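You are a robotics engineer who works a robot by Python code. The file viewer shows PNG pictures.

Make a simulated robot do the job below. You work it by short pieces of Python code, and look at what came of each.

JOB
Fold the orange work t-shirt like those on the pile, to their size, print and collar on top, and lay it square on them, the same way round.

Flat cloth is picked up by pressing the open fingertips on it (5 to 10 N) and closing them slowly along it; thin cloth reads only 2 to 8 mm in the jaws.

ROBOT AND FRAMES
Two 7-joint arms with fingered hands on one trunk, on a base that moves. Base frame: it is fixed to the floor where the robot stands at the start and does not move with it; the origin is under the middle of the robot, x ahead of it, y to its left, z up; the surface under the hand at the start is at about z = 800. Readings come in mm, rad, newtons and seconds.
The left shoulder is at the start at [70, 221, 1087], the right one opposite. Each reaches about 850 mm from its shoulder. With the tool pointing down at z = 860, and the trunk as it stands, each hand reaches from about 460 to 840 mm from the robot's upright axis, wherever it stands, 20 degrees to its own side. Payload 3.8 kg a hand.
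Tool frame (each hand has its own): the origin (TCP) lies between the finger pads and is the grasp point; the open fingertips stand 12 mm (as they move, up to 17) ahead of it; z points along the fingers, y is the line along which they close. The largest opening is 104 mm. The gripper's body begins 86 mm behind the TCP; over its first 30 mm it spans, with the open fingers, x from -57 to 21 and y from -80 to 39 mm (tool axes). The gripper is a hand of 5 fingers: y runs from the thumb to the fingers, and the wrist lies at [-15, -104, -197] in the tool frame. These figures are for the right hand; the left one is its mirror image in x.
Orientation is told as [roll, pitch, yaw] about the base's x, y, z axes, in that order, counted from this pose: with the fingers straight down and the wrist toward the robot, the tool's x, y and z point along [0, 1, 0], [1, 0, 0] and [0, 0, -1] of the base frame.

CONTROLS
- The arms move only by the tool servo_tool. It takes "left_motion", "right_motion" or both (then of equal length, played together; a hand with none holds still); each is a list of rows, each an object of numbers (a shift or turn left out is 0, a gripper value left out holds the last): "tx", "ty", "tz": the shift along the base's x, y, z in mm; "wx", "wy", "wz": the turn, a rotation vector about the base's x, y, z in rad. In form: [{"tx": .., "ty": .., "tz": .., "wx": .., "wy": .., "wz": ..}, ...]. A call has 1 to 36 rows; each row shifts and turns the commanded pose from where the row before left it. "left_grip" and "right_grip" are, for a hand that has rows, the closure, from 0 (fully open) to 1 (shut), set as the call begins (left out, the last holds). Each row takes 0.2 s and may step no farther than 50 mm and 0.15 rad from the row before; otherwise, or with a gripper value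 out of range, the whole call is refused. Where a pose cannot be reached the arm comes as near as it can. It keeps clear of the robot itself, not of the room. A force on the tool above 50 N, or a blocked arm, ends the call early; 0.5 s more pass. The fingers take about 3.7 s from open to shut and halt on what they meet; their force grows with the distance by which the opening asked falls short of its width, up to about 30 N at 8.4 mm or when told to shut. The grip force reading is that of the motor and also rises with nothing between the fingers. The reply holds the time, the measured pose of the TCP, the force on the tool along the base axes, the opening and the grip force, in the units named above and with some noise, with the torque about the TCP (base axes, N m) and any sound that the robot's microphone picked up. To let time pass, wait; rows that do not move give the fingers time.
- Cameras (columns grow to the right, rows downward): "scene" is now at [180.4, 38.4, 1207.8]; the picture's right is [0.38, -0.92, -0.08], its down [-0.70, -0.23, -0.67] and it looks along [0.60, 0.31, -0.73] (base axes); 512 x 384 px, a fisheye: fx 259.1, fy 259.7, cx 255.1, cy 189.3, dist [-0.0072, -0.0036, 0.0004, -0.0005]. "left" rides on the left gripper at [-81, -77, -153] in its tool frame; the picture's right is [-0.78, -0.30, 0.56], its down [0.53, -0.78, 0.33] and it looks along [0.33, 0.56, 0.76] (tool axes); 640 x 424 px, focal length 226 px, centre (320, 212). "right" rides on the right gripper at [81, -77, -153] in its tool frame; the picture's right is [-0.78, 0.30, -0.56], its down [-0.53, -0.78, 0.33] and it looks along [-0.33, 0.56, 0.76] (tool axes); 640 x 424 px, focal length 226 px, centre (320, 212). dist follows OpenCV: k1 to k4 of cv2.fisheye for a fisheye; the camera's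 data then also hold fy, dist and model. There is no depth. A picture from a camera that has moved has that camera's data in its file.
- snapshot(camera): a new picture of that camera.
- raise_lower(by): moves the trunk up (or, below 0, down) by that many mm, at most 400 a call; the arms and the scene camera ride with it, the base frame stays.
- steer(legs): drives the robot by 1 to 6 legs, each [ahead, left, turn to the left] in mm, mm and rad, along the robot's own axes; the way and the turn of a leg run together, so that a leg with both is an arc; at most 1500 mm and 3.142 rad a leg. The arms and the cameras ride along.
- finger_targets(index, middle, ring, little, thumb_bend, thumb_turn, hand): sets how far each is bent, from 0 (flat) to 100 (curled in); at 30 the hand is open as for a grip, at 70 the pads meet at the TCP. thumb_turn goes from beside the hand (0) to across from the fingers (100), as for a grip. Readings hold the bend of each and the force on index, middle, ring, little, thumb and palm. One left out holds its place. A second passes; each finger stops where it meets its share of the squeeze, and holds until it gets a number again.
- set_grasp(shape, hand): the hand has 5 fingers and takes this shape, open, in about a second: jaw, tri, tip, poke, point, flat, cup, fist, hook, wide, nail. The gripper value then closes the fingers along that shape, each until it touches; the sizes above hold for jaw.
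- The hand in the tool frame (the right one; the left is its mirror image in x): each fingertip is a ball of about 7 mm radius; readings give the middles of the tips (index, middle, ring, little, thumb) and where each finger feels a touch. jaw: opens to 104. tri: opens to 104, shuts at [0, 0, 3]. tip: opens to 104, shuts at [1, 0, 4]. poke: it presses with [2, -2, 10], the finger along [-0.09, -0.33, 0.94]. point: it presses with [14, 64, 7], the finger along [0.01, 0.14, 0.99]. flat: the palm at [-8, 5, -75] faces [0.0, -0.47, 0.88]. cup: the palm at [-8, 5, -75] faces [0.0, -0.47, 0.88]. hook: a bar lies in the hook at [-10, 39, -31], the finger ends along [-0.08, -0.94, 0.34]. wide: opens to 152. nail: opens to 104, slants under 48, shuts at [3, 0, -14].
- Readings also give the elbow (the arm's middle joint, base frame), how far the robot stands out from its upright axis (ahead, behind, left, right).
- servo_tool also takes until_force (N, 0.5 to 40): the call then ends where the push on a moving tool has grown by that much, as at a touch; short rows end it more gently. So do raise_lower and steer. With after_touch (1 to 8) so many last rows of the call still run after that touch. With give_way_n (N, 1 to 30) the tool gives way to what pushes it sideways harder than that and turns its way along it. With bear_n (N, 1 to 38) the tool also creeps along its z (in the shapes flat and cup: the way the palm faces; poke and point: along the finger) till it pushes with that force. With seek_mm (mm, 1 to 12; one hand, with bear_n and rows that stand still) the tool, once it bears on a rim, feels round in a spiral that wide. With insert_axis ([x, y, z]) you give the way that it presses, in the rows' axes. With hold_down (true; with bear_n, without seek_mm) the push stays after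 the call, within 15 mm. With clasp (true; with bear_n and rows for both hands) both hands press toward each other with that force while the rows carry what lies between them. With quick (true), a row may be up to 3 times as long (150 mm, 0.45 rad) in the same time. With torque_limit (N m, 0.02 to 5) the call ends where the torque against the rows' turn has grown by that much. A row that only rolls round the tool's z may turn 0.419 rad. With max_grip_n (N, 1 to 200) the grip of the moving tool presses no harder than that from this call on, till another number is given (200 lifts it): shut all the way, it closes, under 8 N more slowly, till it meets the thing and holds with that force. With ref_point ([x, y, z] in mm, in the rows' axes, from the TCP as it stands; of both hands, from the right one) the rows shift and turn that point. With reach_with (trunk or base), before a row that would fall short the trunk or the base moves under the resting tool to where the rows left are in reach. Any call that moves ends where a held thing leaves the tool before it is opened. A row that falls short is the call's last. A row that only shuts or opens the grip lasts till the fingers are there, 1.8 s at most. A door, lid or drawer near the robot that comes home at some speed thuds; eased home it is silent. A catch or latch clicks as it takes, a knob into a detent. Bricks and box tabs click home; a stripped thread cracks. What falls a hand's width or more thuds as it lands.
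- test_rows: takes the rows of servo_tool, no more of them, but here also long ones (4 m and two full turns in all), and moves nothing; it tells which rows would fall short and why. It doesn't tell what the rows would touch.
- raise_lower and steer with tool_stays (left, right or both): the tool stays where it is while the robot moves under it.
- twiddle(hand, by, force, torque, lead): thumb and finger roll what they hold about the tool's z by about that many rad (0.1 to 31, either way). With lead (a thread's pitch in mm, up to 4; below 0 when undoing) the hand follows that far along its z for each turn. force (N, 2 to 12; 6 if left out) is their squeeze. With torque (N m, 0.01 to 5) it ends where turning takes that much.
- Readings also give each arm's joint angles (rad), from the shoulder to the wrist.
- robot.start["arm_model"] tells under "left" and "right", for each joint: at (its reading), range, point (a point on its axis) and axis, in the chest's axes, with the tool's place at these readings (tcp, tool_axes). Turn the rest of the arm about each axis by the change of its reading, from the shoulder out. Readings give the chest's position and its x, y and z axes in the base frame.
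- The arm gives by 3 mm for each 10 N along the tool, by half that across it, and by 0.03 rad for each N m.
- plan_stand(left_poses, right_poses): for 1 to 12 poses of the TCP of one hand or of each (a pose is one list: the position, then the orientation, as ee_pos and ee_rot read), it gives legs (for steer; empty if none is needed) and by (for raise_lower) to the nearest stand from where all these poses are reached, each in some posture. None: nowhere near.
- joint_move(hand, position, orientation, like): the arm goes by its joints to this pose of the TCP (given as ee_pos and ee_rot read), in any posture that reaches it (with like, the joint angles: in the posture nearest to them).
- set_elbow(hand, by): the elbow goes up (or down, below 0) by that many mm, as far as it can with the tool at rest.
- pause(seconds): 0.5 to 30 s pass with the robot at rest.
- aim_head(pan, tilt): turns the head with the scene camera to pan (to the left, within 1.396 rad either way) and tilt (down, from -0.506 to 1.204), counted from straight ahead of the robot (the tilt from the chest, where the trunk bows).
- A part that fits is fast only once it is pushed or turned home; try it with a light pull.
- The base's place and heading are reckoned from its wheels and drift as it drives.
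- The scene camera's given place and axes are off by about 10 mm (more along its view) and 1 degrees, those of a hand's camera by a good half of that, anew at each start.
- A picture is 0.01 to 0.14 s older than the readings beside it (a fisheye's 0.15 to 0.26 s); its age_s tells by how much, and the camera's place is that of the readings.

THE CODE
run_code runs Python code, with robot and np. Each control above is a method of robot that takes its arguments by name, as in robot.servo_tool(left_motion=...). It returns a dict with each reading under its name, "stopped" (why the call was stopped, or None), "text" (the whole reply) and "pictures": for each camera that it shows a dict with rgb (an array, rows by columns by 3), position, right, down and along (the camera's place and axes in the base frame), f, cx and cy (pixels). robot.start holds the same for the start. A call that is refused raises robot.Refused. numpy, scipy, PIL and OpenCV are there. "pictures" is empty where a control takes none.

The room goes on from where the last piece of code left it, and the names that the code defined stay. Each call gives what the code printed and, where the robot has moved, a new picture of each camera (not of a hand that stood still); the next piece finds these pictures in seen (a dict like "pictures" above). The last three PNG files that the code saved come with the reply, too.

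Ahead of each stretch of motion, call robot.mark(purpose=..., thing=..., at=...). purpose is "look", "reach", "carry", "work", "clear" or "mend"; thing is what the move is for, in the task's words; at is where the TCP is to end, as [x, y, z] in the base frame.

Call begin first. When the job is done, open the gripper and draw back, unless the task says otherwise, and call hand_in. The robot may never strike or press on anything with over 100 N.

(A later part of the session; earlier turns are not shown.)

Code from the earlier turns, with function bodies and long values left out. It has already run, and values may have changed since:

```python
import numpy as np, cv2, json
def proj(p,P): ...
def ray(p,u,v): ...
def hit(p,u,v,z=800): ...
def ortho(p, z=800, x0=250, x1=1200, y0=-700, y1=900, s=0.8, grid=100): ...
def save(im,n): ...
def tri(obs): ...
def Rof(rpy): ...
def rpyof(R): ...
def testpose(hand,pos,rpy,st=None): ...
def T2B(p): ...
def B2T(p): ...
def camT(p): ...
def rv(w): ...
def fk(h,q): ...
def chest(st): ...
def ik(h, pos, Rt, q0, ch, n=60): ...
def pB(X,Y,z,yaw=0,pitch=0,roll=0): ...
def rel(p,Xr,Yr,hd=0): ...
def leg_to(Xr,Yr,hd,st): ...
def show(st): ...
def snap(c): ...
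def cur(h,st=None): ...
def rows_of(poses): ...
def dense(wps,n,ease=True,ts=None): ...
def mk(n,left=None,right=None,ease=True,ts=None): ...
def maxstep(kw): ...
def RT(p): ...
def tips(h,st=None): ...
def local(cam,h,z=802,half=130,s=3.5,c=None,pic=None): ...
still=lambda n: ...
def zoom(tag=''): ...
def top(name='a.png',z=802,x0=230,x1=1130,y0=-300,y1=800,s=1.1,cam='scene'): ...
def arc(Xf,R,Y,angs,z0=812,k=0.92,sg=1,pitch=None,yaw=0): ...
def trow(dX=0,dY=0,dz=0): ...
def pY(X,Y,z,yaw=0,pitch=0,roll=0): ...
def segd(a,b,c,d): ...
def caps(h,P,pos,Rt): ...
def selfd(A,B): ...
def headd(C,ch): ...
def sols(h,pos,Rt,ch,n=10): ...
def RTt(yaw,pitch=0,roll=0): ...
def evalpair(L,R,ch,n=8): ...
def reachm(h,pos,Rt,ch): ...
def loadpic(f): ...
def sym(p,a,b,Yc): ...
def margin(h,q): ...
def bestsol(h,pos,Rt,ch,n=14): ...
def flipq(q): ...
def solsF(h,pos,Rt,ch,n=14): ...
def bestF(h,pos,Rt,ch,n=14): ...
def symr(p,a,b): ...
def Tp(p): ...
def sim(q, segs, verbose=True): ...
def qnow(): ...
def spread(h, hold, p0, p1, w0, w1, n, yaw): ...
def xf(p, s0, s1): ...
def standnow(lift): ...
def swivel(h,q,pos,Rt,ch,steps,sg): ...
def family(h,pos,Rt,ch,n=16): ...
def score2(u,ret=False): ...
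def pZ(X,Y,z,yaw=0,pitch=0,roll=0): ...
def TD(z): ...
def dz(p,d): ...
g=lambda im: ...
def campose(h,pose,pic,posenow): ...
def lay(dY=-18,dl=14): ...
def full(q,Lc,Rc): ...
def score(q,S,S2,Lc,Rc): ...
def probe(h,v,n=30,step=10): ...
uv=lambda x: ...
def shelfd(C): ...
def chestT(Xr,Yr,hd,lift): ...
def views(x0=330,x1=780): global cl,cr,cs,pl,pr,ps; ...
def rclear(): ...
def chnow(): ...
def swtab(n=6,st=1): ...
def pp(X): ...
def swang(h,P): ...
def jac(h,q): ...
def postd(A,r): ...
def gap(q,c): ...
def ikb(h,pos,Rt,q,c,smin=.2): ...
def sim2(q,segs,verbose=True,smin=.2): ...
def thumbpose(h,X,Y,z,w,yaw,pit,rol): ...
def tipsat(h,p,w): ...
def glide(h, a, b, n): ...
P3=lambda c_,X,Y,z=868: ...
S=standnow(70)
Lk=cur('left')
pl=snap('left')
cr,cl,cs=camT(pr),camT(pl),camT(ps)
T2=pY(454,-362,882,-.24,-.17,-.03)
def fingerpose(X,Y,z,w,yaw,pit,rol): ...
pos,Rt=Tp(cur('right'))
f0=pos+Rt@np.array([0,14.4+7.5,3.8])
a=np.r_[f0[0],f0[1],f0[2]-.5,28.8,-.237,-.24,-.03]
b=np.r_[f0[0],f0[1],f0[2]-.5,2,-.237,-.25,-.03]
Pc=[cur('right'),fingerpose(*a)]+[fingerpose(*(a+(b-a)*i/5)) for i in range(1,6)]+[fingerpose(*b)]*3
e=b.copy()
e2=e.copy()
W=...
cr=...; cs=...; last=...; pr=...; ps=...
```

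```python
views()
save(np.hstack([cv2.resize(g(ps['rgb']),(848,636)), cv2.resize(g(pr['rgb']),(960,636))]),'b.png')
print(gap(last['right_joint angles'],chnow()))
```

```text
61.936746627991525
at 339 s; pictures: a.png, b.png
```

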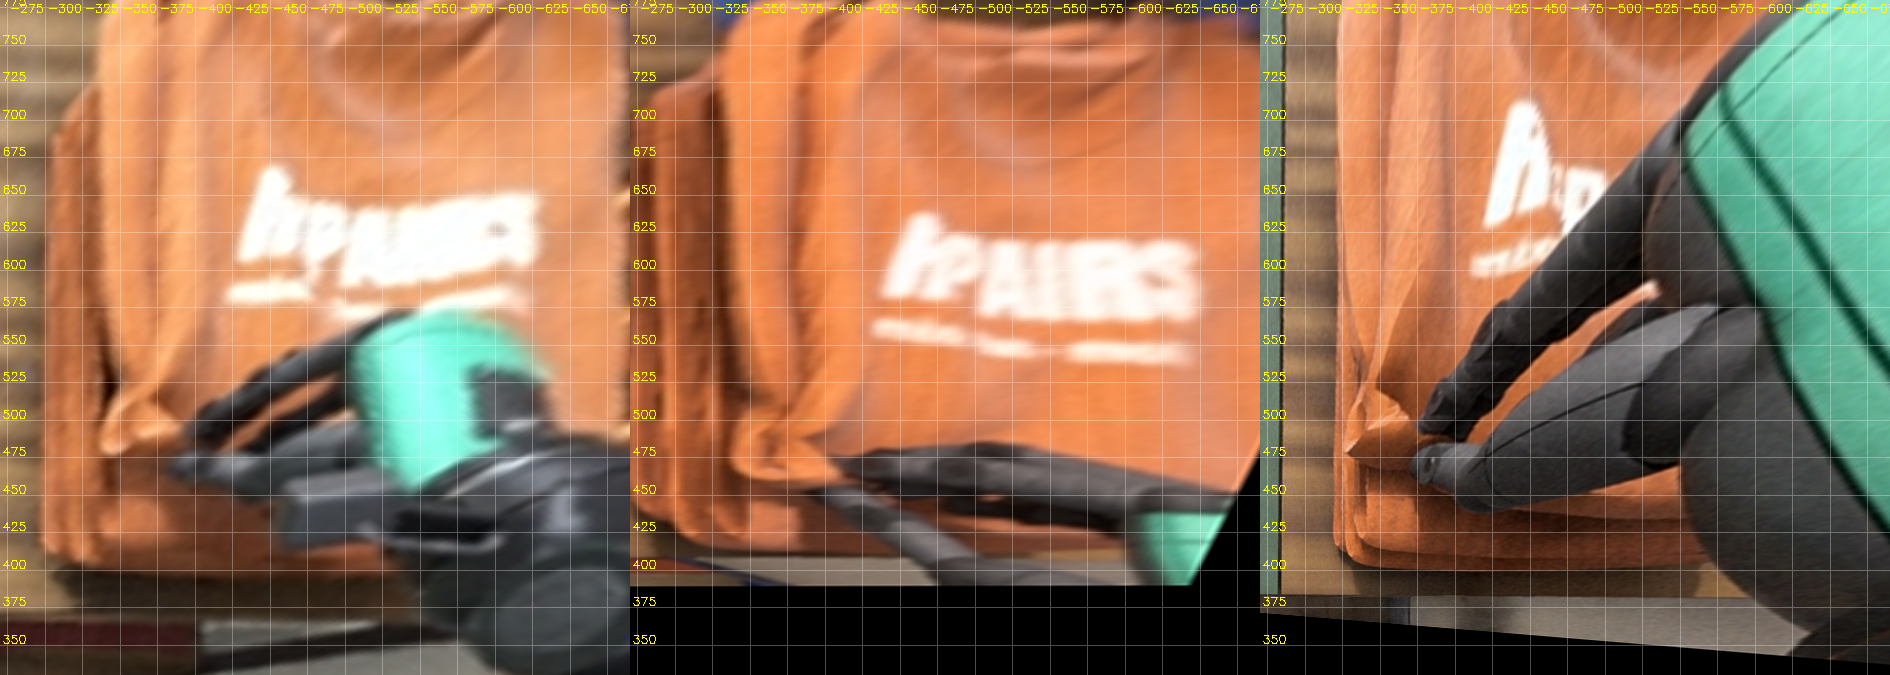

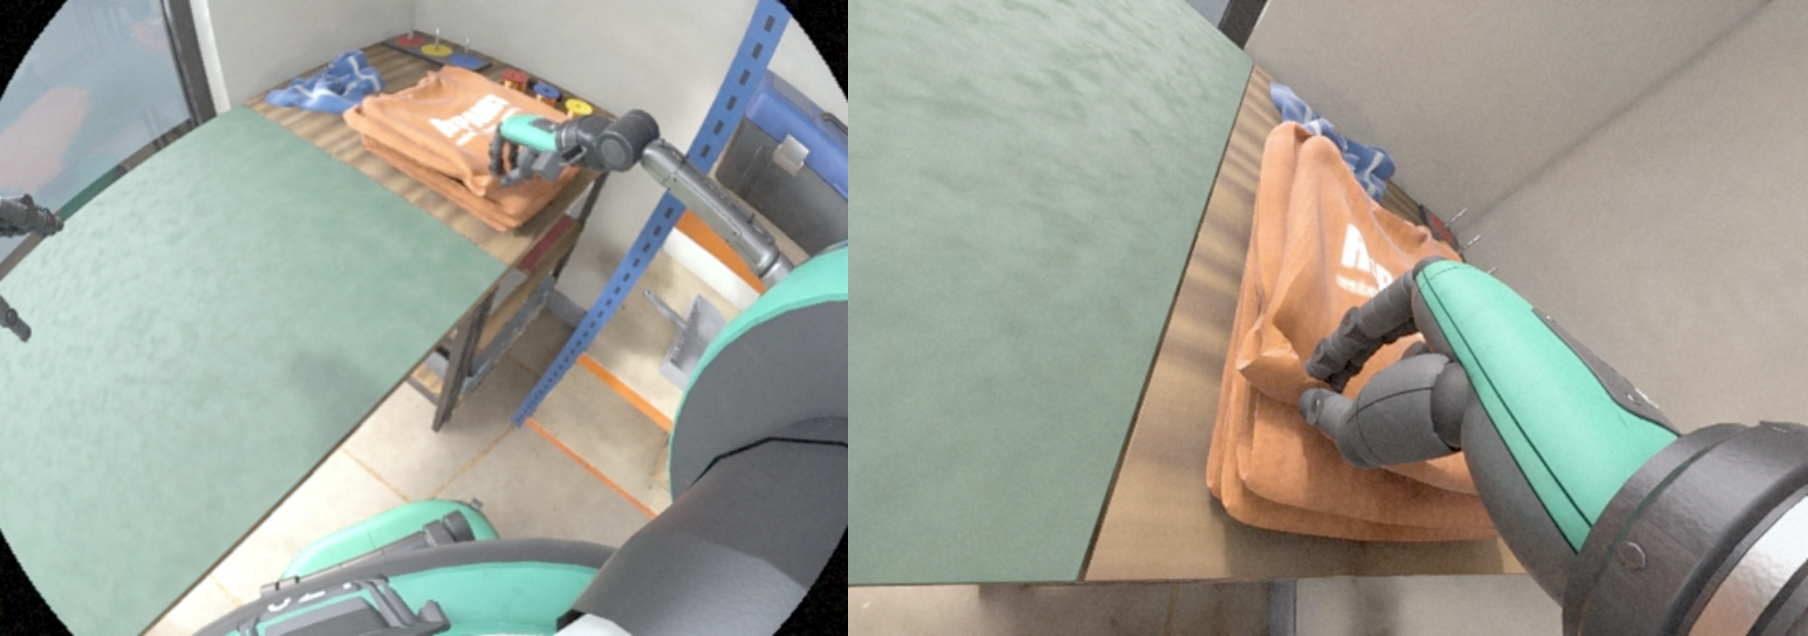

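```python
robot.mark(purpose='mend',thing='near-left fold corner of the orange t-shirt',at=[float(v) for v in fingerpose(*e)[:3]])
m=b.copy(); m[2]+=6; m[0]-=4; m[1]-=1
kw=mk(7,right=[fingerpose(*m),fingerpose(*e)])
last=robot.servo_tool(**kw)
show(last)
views()
save(np.hstack([cv2.resize(g(ps['rgb'][20:200,170:410]),(848,636),interpolation=cv2.INTER_CUBIC), cv2.resize(g(pr['rgb']),(960,636))]),'b.png')
print(gap(last['right_joint angles'],chnow()))
```

```text
t 340.5 stopped None
left T [ 643.8  182.5 1020.7] rpyT [-0.305 -0.103 -0.725] F [-0.8, 0.0, 0.0] w 97.2 gf 0.1 ff [0.0, 0.0, 0.1, 0.0, 0.0, 0.1] q [1.056, 1.485, -0.826, 2.262, 1.492, -0.894, 0.581] elb [ 450.  609. 1154.]
right T [ 442.  -371.7  884. ] rpyT [-0.03  -0.176 -0.236] F [2.1, 1.4, 1.3] w 0.0 gf 30.0 ff [0.1, 0.0, 0.0, 0.1, 0.0, 0.0] q [-0.209, 1.15, 0.25, 2.0, 1.031, -0.827, 0.143] elb [ -16. -278. 1050.]
base [155.4 186.1   0. ] -0.421 chest [ 159.  181. 1170.] [ 0.971 -0.207 -0.121] [-242.0, 214.0] [530.0, 360.0, 580.0, 560.0]
48.86666362554426
at 341 s; pictures: scene, right, a.png, b.png
```

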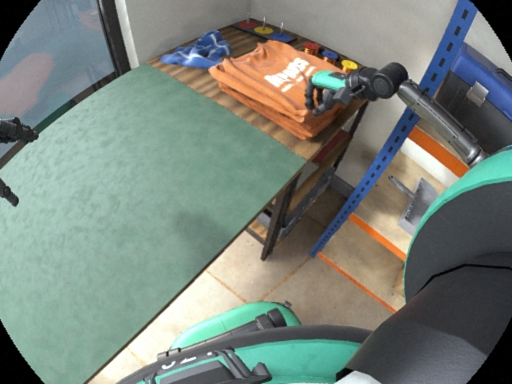

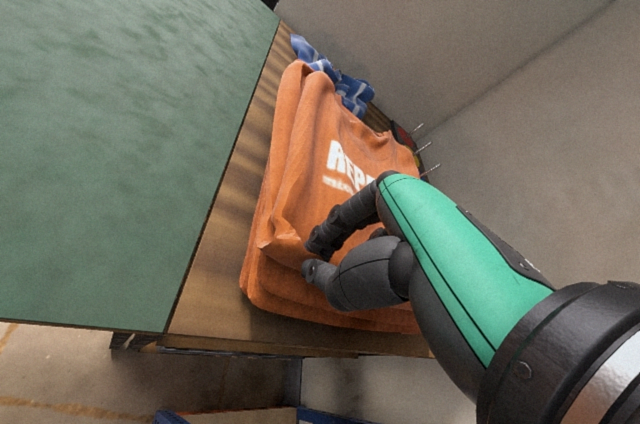

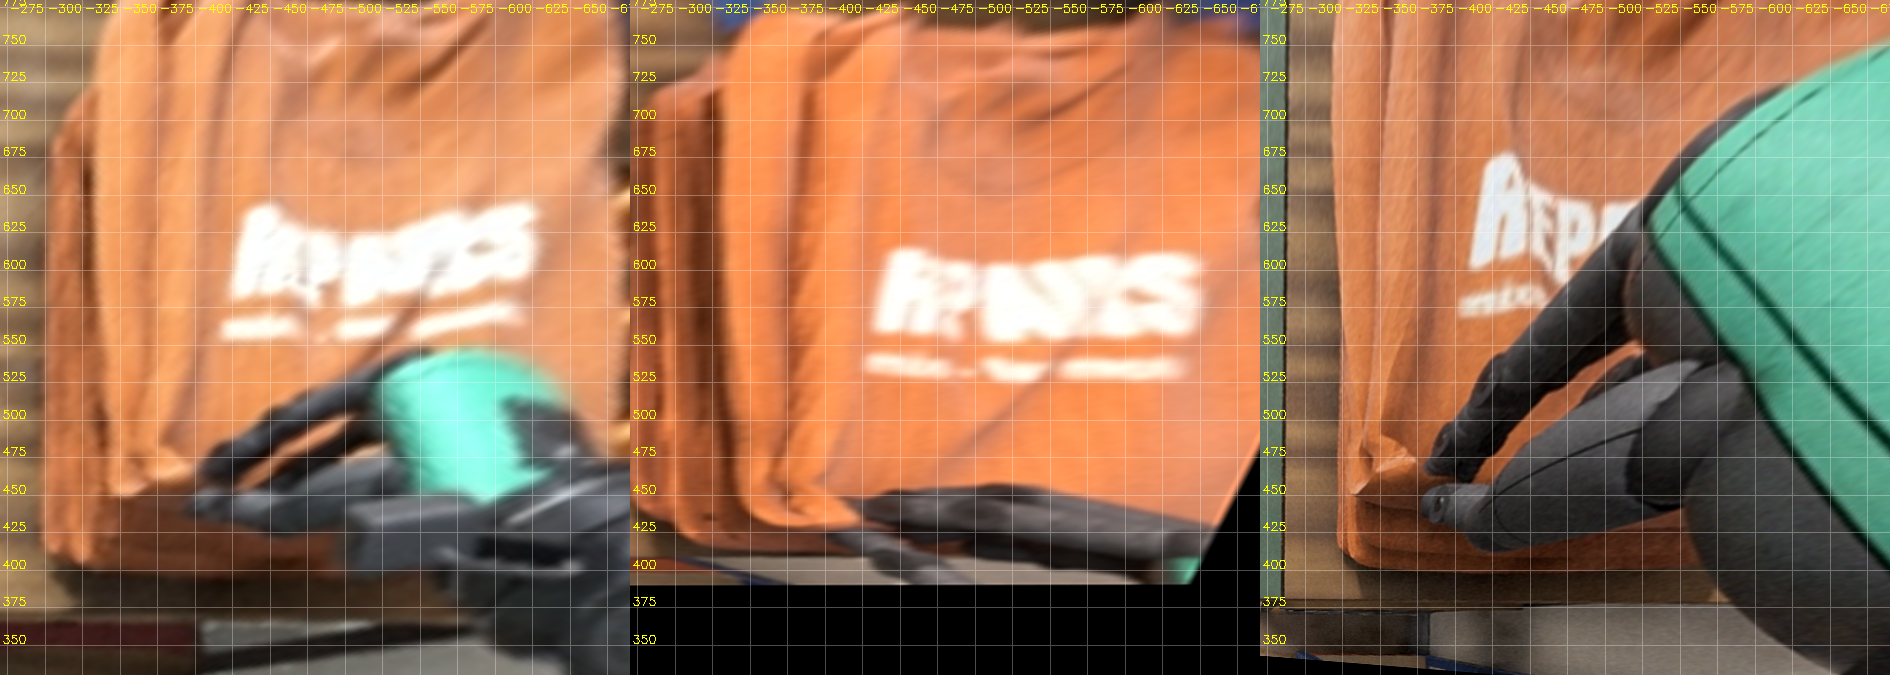

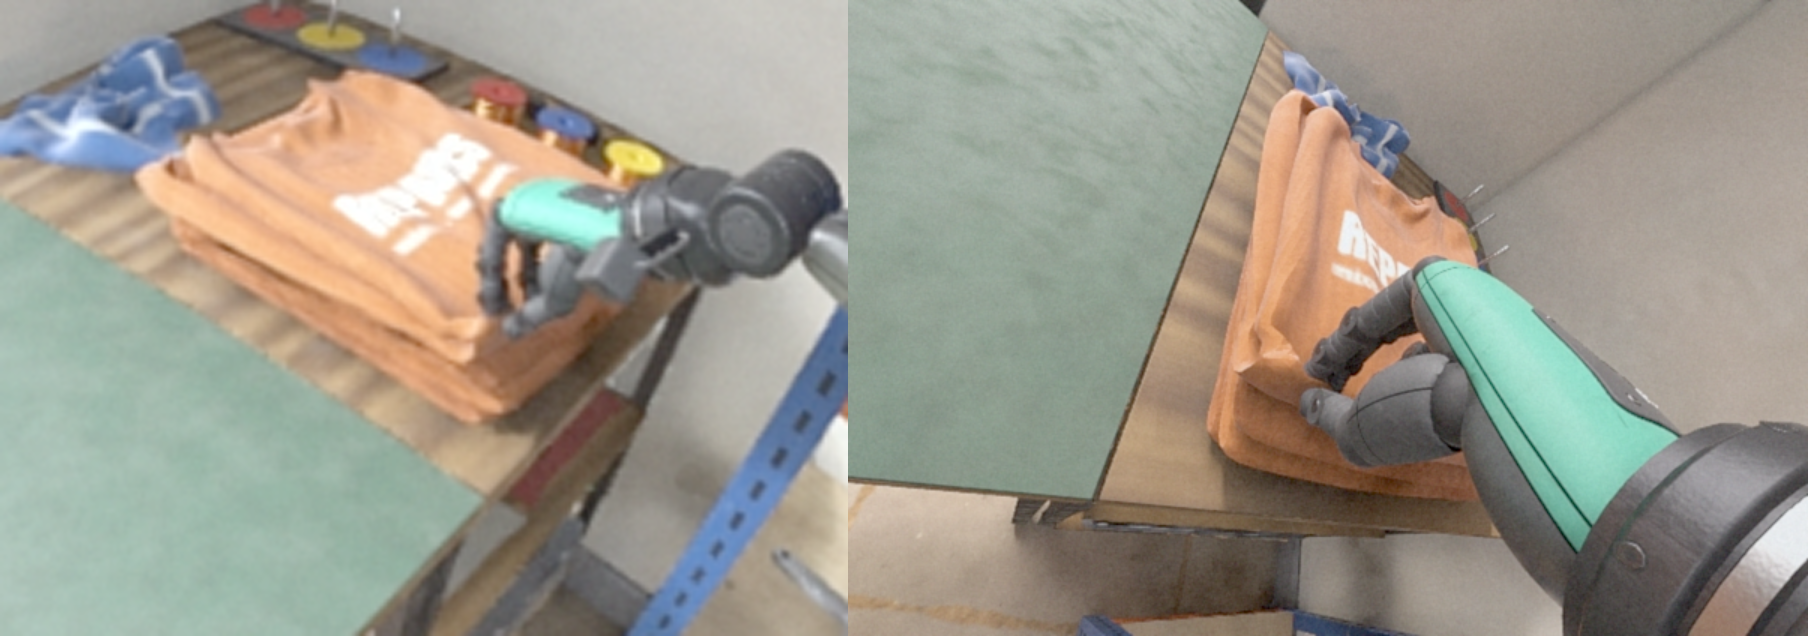

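```python
ims=[ortho(c_,z=865,x0=370,x1=850,y0=-670,y1=-270,s=1.5,grid=25) for c_ in (cs,cl,cr)]
save(np.hstack(ims),'a.png')
save(cv2.resize(g(pl['rgb']),(1280,848),interpolation=cv2.INTER_CUBIC),'b.png')
save(cv2.resize(g(pr['rgb'][30:350,200:460]),(1040,1280),interpolation=cv2.INTER_CUBIC),'c.png')
print(cl['position'],cr['position'],cs['position'])
```

```text
[ 552.58879138  220.64661256 1182.7       ] [ 363.40686004 -263.97612406 1018.4       ] [ 253.33178207   98.18644608 1272.3       ]
at 341 s; pictures: a.png, b.png, c.png
```

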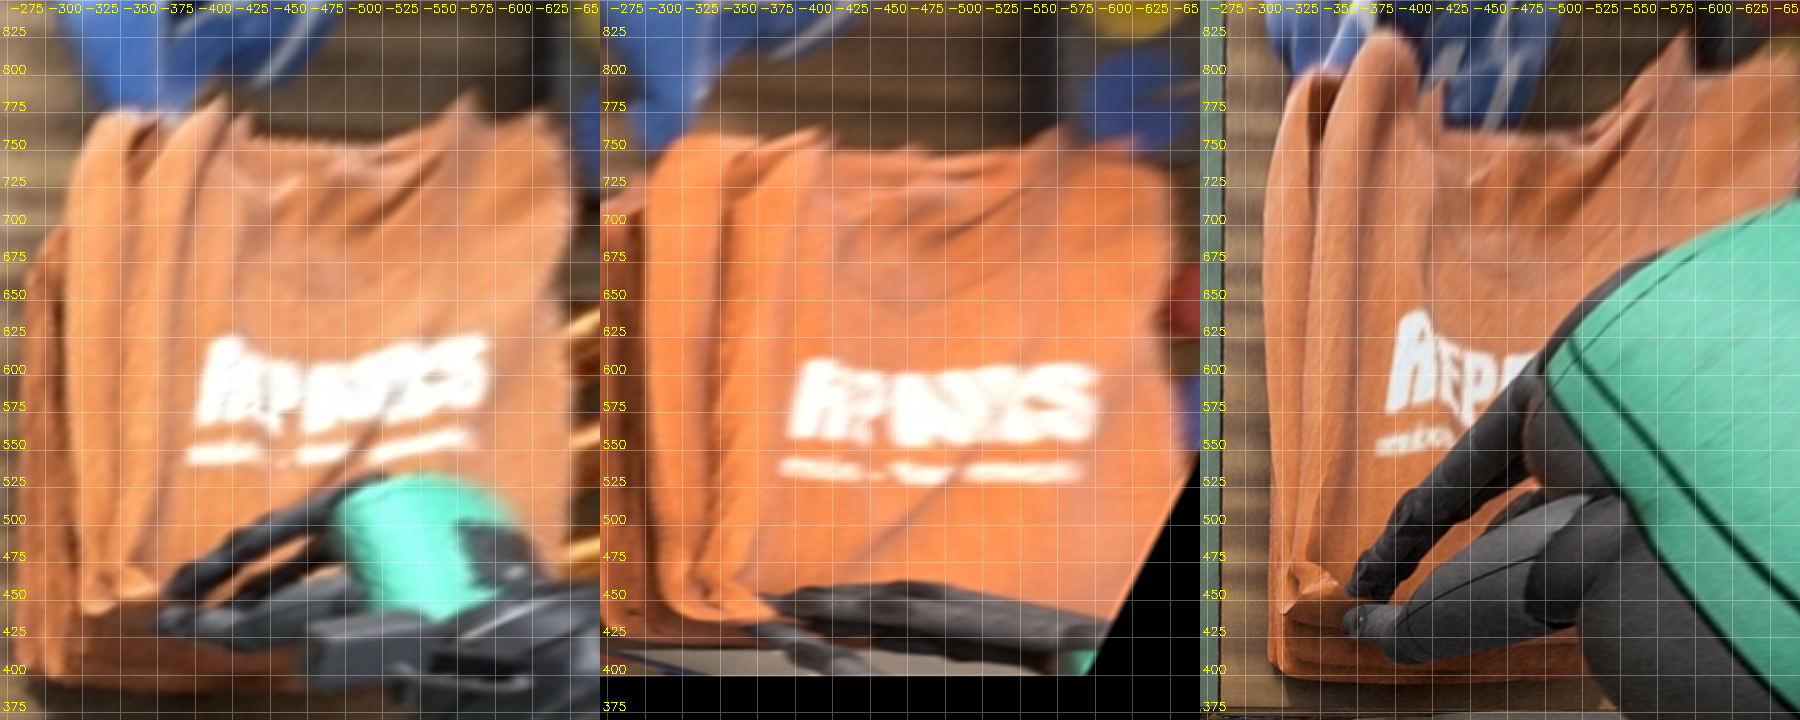

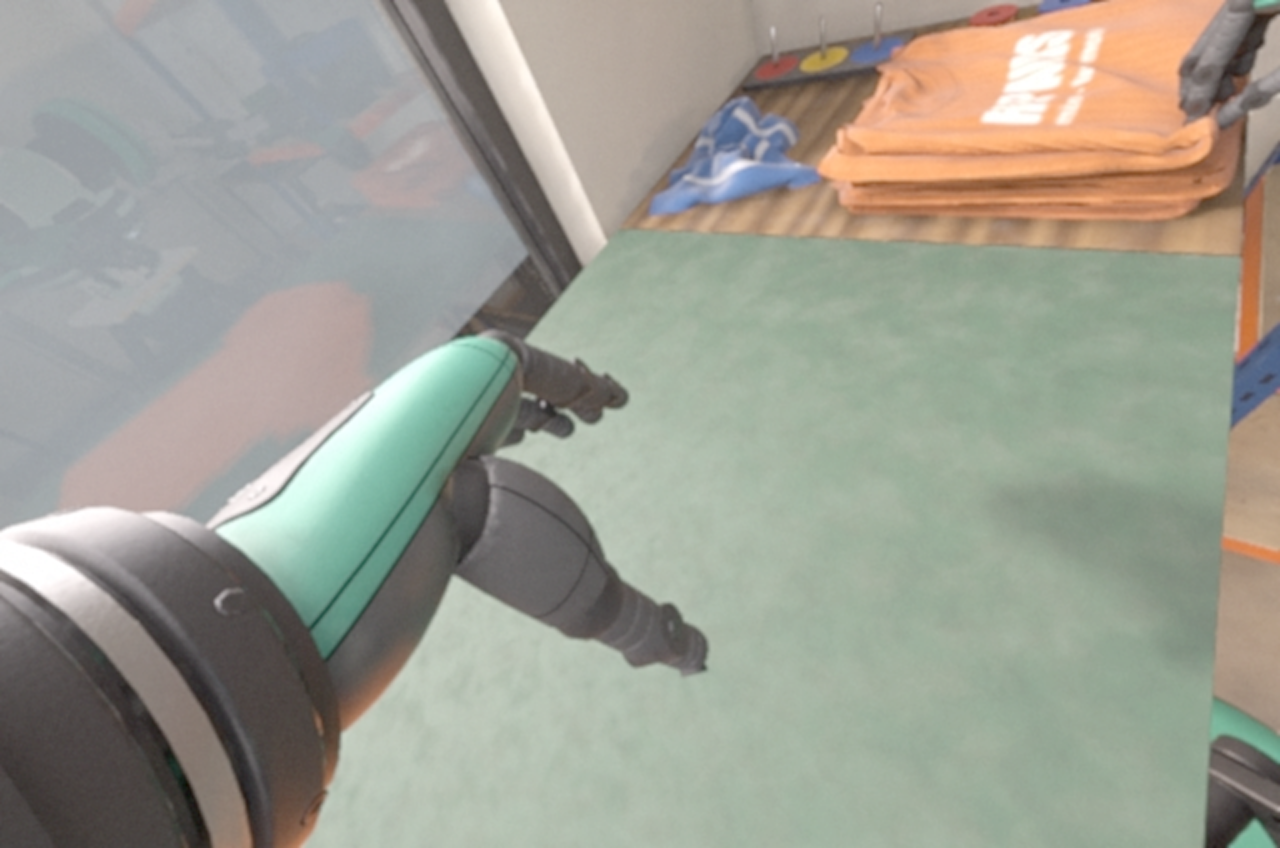

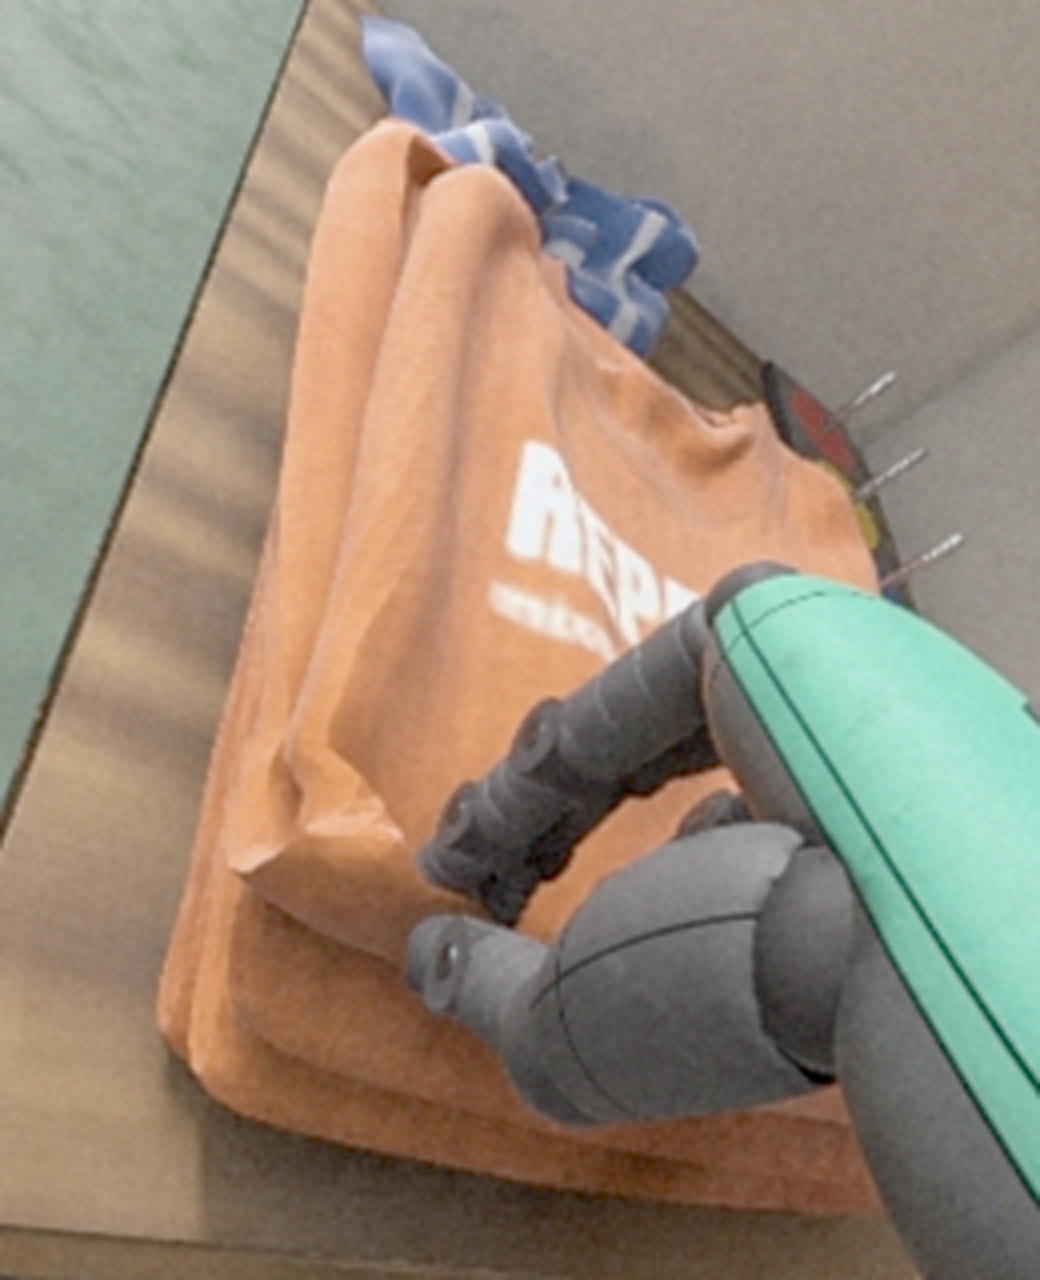

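```python
print(S)
e3=e.copy(); e3[0]-=6; e3[1]-=2; e3[2]-=1
e4=e3.copy(); e4[3]=30; e4[2]-=2
e5=e4.copy(); e5[2]+=45; e5[1]+=6
print(fingerpose(*e3),fingerpose(*e4),fingerpose(*e5))
```

```text
(np.float64(155.42604650075654), np.float64(186.16278916352928), np.float64(-0.42067549799530257), 70)
[504.76902649191726, -274.1799585567486, 884.5320579857081, -0.029999999999999992, -0.17999999999999994, -0.022324502004697405] [490.99864696981723, -273.8724906108325, 880.0256439577465, -0.029999999999999992, -0.17999999999999994, -0.022324502004697405] [489.7204646521673, -268.0102171642209, 925.0256439577465, -0.029999999999999992, -0.17999999999999994, -0.022324502004697405]
at 341 s; pictures: none, as the robot has not moved
```

```python
Lk=cur('left')
P1=dense([cur('right'),fingerpose(*e3)],3); P2=np.array([fingerpose(*(e3+(e4-e3)*i/6)) for i in range(7)]); P3=dense([fingerpose(*e4),fingerpose(*e5)],5)
ret=[pY(485,-290,975,-.237,-.2,-.03),pY(560,-150,1020,-.237,-.2,-.03)]
P4=dense([fingerpose(*e5)]+ret,12)
q,W=sim2(qnow(),[(S,S,[Lk]*len(P),P) for P in (P1,P2,P3,P4)],smin=.3)
```

```text
{'mg': 0.25, 'err': 0.14, 'self': 338.2} [49, 47, 44, 42] 
   L [ 1.07  1.47 -0.82  2.26  1.48 -0.9   0.59] [ 454.  611. 1150.]  R [-0.26  1.13  0.33  2.    1.06 -0.83  0.1 ] [ -20. -271. 1046.]
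{'mg': 0.25, 'err': 0.14, 'self': 338.2} [42, 41, 41, 41, 40, 40, 40] 
   L [ 1.07  1.47 -0.82  2.26  1.48 -0.9   0.59] [ 454.  611. 1150.]  R [-0.34  1.08  0.41  2.03  1.05 -0.84  0.07] [ -32. -260. 1039.]
{'mg': 0.25, 'err': 0.27, 'self': 338.2} [40, 41, 42, 43, 44, 45] 
   L [ 1.07  1.47 -0.82  2.26  1.48 -0.9   0.59] [ 454.  611. 1150.]  R [-0.34  1.1   0.51  2.1   1.1  -0.95  0.1 ] [ -31. -266. 1047.]
{'mg': 0.25, 'err': 0.14, 'self': 217.65} [45, 52, 63, 77, 91, 82, 76, 74, 74, 77, 82, 89, 95] 
   L [ 1.07  1.47 -0.82  2.26  1.48 -0.9   0.59] [ 454.  611. 1150.]  R [ 0.91  0.78 -0.62  2.23  0.64 -1.55  0.72] [ 183. -281. 1025.]
at 341 s; pictures: none, as the robot has not moved
```

```python
robot.mark(purpose='mend',thing='near-left fold corner of the orange t-shirt',at=[float(v) for v in fingerpose(*e3)[:3]])
last=robot.servo_tool(right_motion=rows_of(P1))
print(last['stopped'],gap(last['right_joint angles'],chnow()))
robot.mark(purpose='clear',thing='orange t-shirt',at=[float(v) for v in fingerpose(*e5)[:3]])
last=robot.servo_tool(right_motion=rows_of([cur('right')]+list(P2[1:])),right_grip=1-30/104)
show(last);print(gap(last['right_joint angles'],chnow()))
pm=snap('right')
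last=robot.servo_tool(**mk(5,right=[fingerpose(*e5)]))
show(last);print(gap(last['right_joint angles'],chnow()))
views()
ims=[ortho(c_,z=865,x0=370,x1=850,y0=-670,y1=-270,s=1.5,grid=25) for c_ in (cs,cl,cr)]
save(np.hstack(ims),'a.png')
save(np.hstack([cv2.resize(g(ps['rgb'][20:200,170:410]),(848,636),interpolation=cv2.INTER_CUBIC), cv2.resize(g(pr['rgb']),(960,636))]),'b.png')
save(cv2.resize(g(pl['rgb'][0:140,380:640]),(1300,700),interpolation=cv2.INTER_CUBIC),'c.png')
```

```text
None 41.076189722178285
t 344.4 stopped None
left T [ 643.7  182.3 1020.7] rpyT [-0.305 -0.103 -0.725] F [-0.8, 0.1, -0.3] w 97.2 gf 0.0 ff [0.0, 0.0, 0.0, 0.0, 0.0, 0.0] q [1.056, 1.485, -0.826, 2.262, 1.492, -0.894, 0.581] elb [ 450.  609. 1154.]
right T [ 421.6 -372.1  878.9] rpyT [-0.028 -0.187 -0.245] F [1.3, 0.3, 1.1] w 31.8 gf 0.1 ff [0.0, 0.0, 0.0, 0.0, 0.1, 0.0] q [-0.34, 1.075, 0.384, 2.042, 1.028, -0.829, 0.089] elb [ -34. -262. 1037.]
base [155.4 186.1   0. ] -0.421 chest [ 159.  181. 1170.] [ 0.971 -0.207 -0.122] [-242.0, 214.0] [530.0, 360.0, 580.0, 560.0]
40.727527807023236
t 346.4 stopped None
left T [ 643.7  182.2 1020.7] rpyT [-0.305 -0.103 -0.725] F [-0.6, -0.1, -0.1] w 97.2 gf 0.0 ff [0.0, 0.0, 0.0, 0.1, 0.0, 0.0] q [1.056, 1.485, -0.826, 2.262, 1.492, -0.894, 0.581] elb [ 450.  609. 1154.]
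right T [ 420.8 -365.8  924.2] rpyT [-0.028 -0.173 -0.238] F [-0.2, 0.2, -0.4] w 31.5 gf 0.0 ff [0.0, 0.0, 0.0, 0.0, 0.0, 0.0] q [-0.33, 1.112, 0.485, 2.1, 1.094, -0.951, 0.112] elb [ -31. -269. 1048.]
base [155.4 186.1   0. ] -0.421 chest [ 159.  181. 1170.] [ 0.971 -0.207 -0.122] [-242.0, 214.0] [530.0, 360.0, 580.0, 560.0]
45.660965338948174
at 347 s; pictures: scene, right, a.png, b.png, c.png
```

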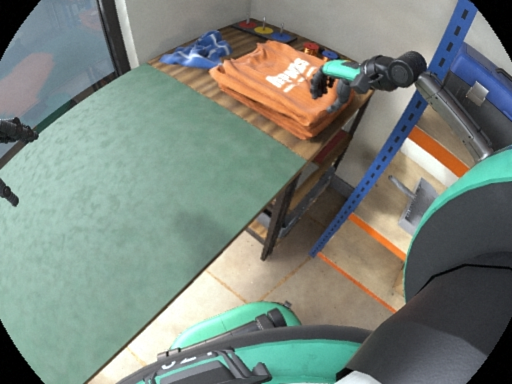

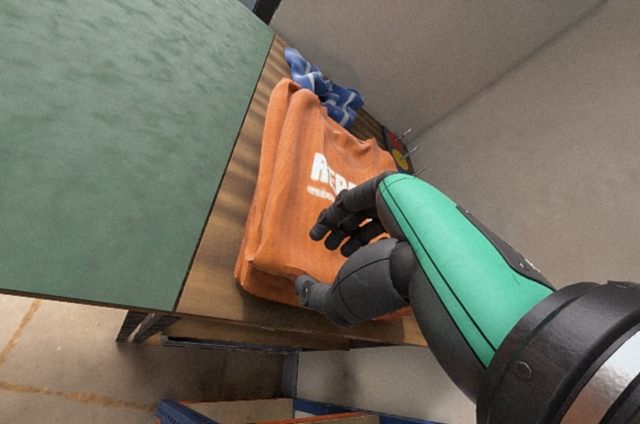

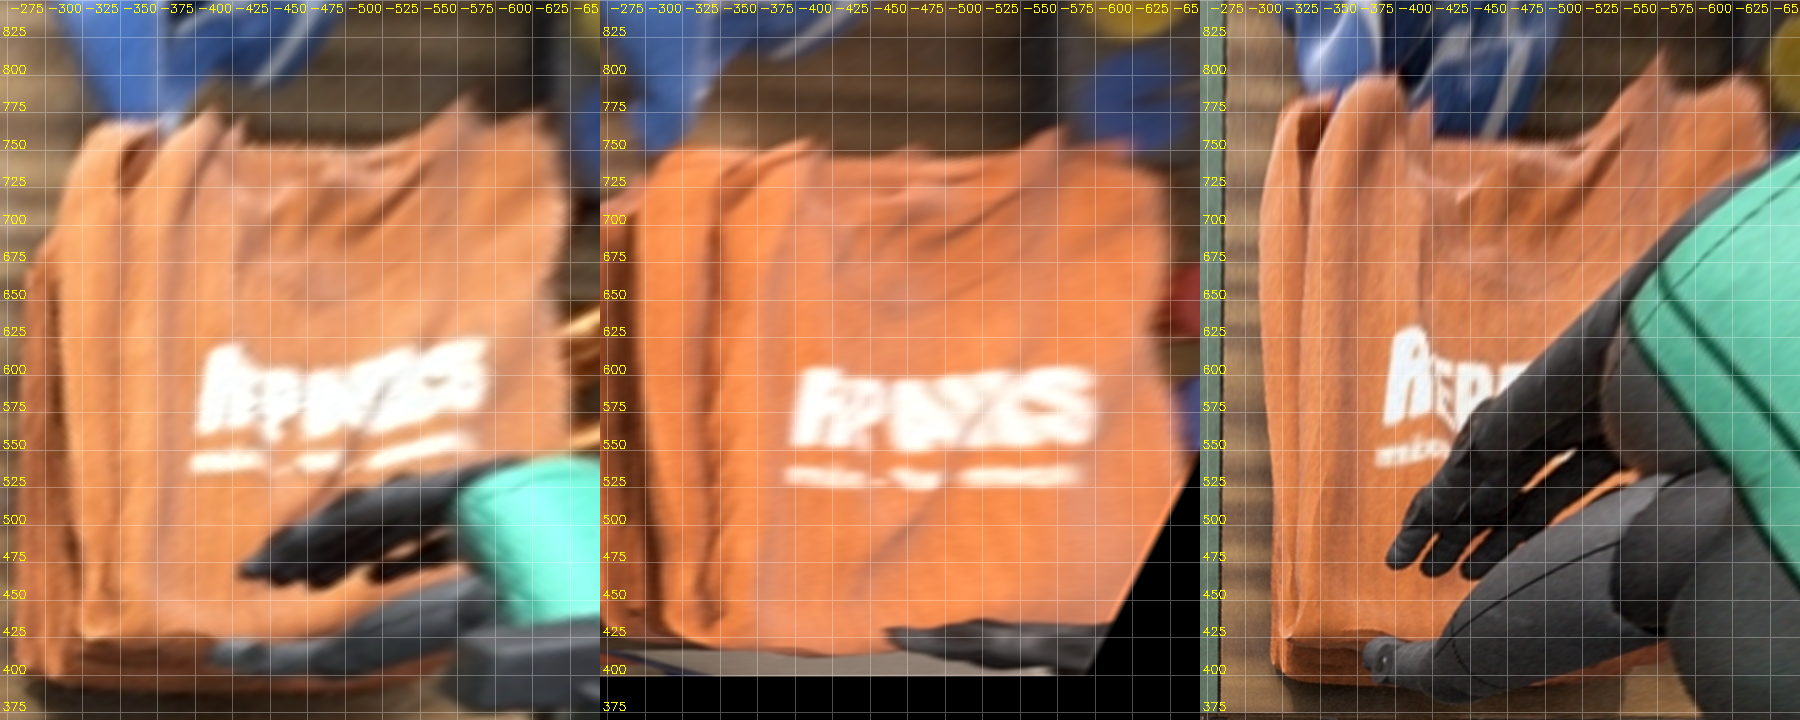

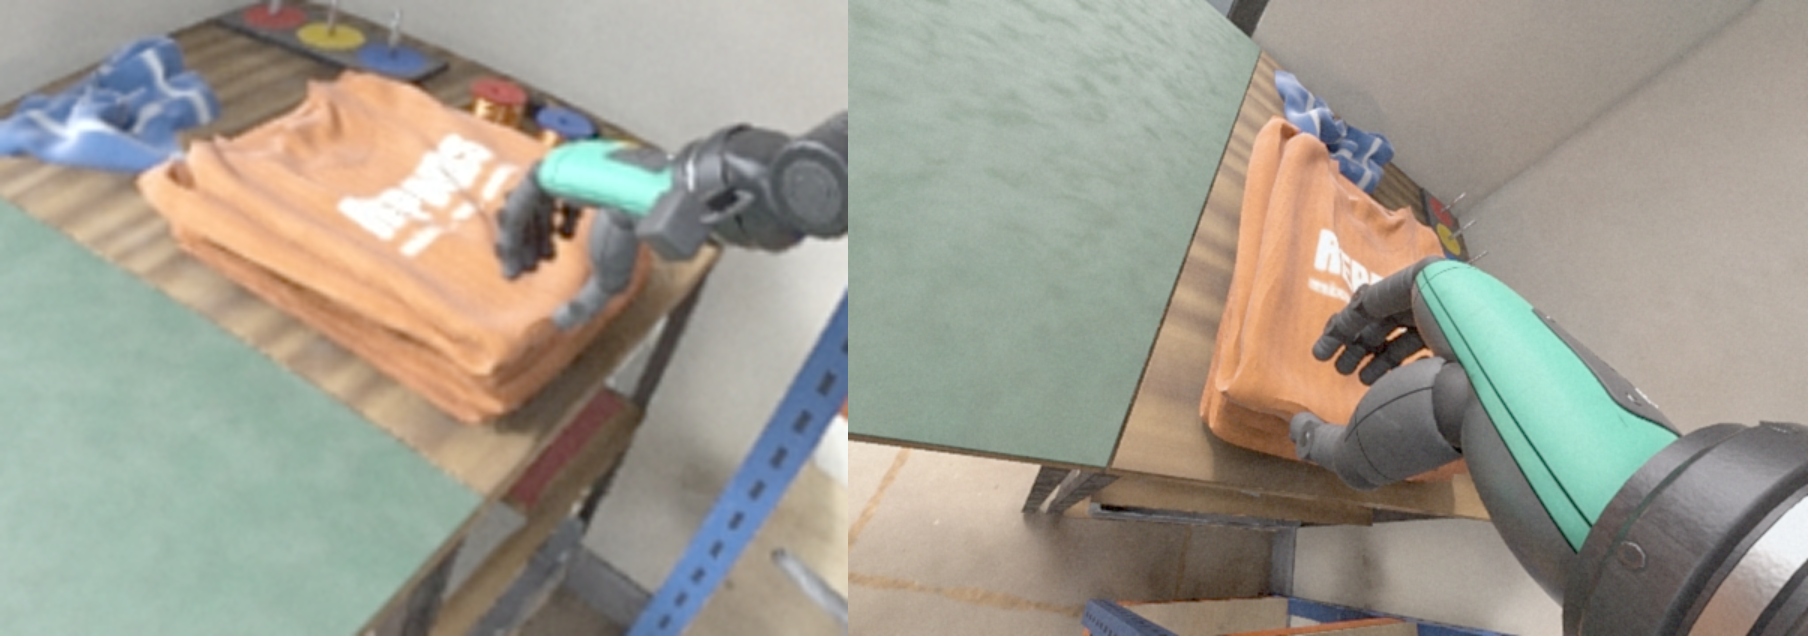

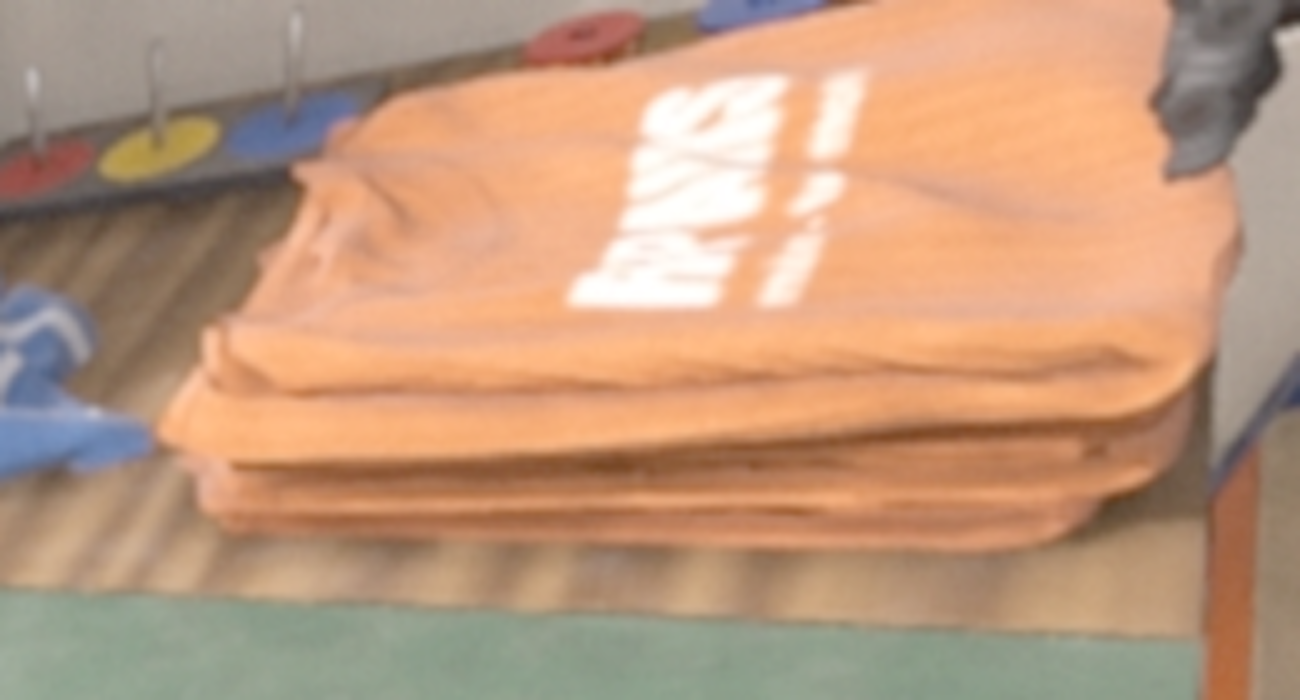

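```python
robot.mark(purpose='clear',thing='orange t-shirt on the pile',at=[float(v) for v in ret[-1][:3]])
last=robot.servo_tool(**mk(12,right=ret),right_grip=0)
show(last);print(gap(last['right_joint angles'],chnow()))
views()
ims=[ortho(c_,z=865,x0=370,x1=850,y0=-670,y1=-270,s=1.5,grid=25) for c_ in (cs,cl,cr)]
save(np.hstack(ims),'a.png')
save(np.hstack([cv2.resize(g(ps['rgb'][20:200,170:410]),(848,636),interpolation=cv2.INTER_CUBIC), cv2.resize(g(pr['rgb']),(960,636))]),'b.png')
save(cv2.resize(g(pl['rgb'][0:140,380:640]),(1300,700),interpolation=cv2.INTER_CUBIC),'c.png')
```

```text
t 350.0 stopped None
left T [ 643.7  182.2 1020.7] rpyT [-0.305 -0.103 -0.725] F [-0.9, -0.1, 0.1] w 97.2 gf 0.1 ff [0.0, 0.0, 0.1, 0.0, 0.0, 0.0] q [1.052, 1.484, -0.827, 2.262, 1.489, -0.892, 0.581] elb [ 450.  609. 1154.]
right T [ 560.3 -149.7 1019.8] rpyT [-0.028 -0.204 -0.236] F [0.2, 0.4, -0.4] w 101.7 gf 0.1 ff [0.1, 0.1, 0.0, 0.0, 0.1, 0.0] q [0.883, 0.754, -0.609, 2.225, 0.62, -1.56, 0.709] elb [ 184. -278. 1021.]
base [155.4 186.1   0. ] -0.421 chest [ 159.  181. 1171.] [ 0.971 -0.207 -0.12 ] [-242.0, 214.0] [580.0, 360.0, 580.0, 480.0]
96.91088131943133
at 351 s; pictures: scene, right, a.png, b.png, c.png
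```

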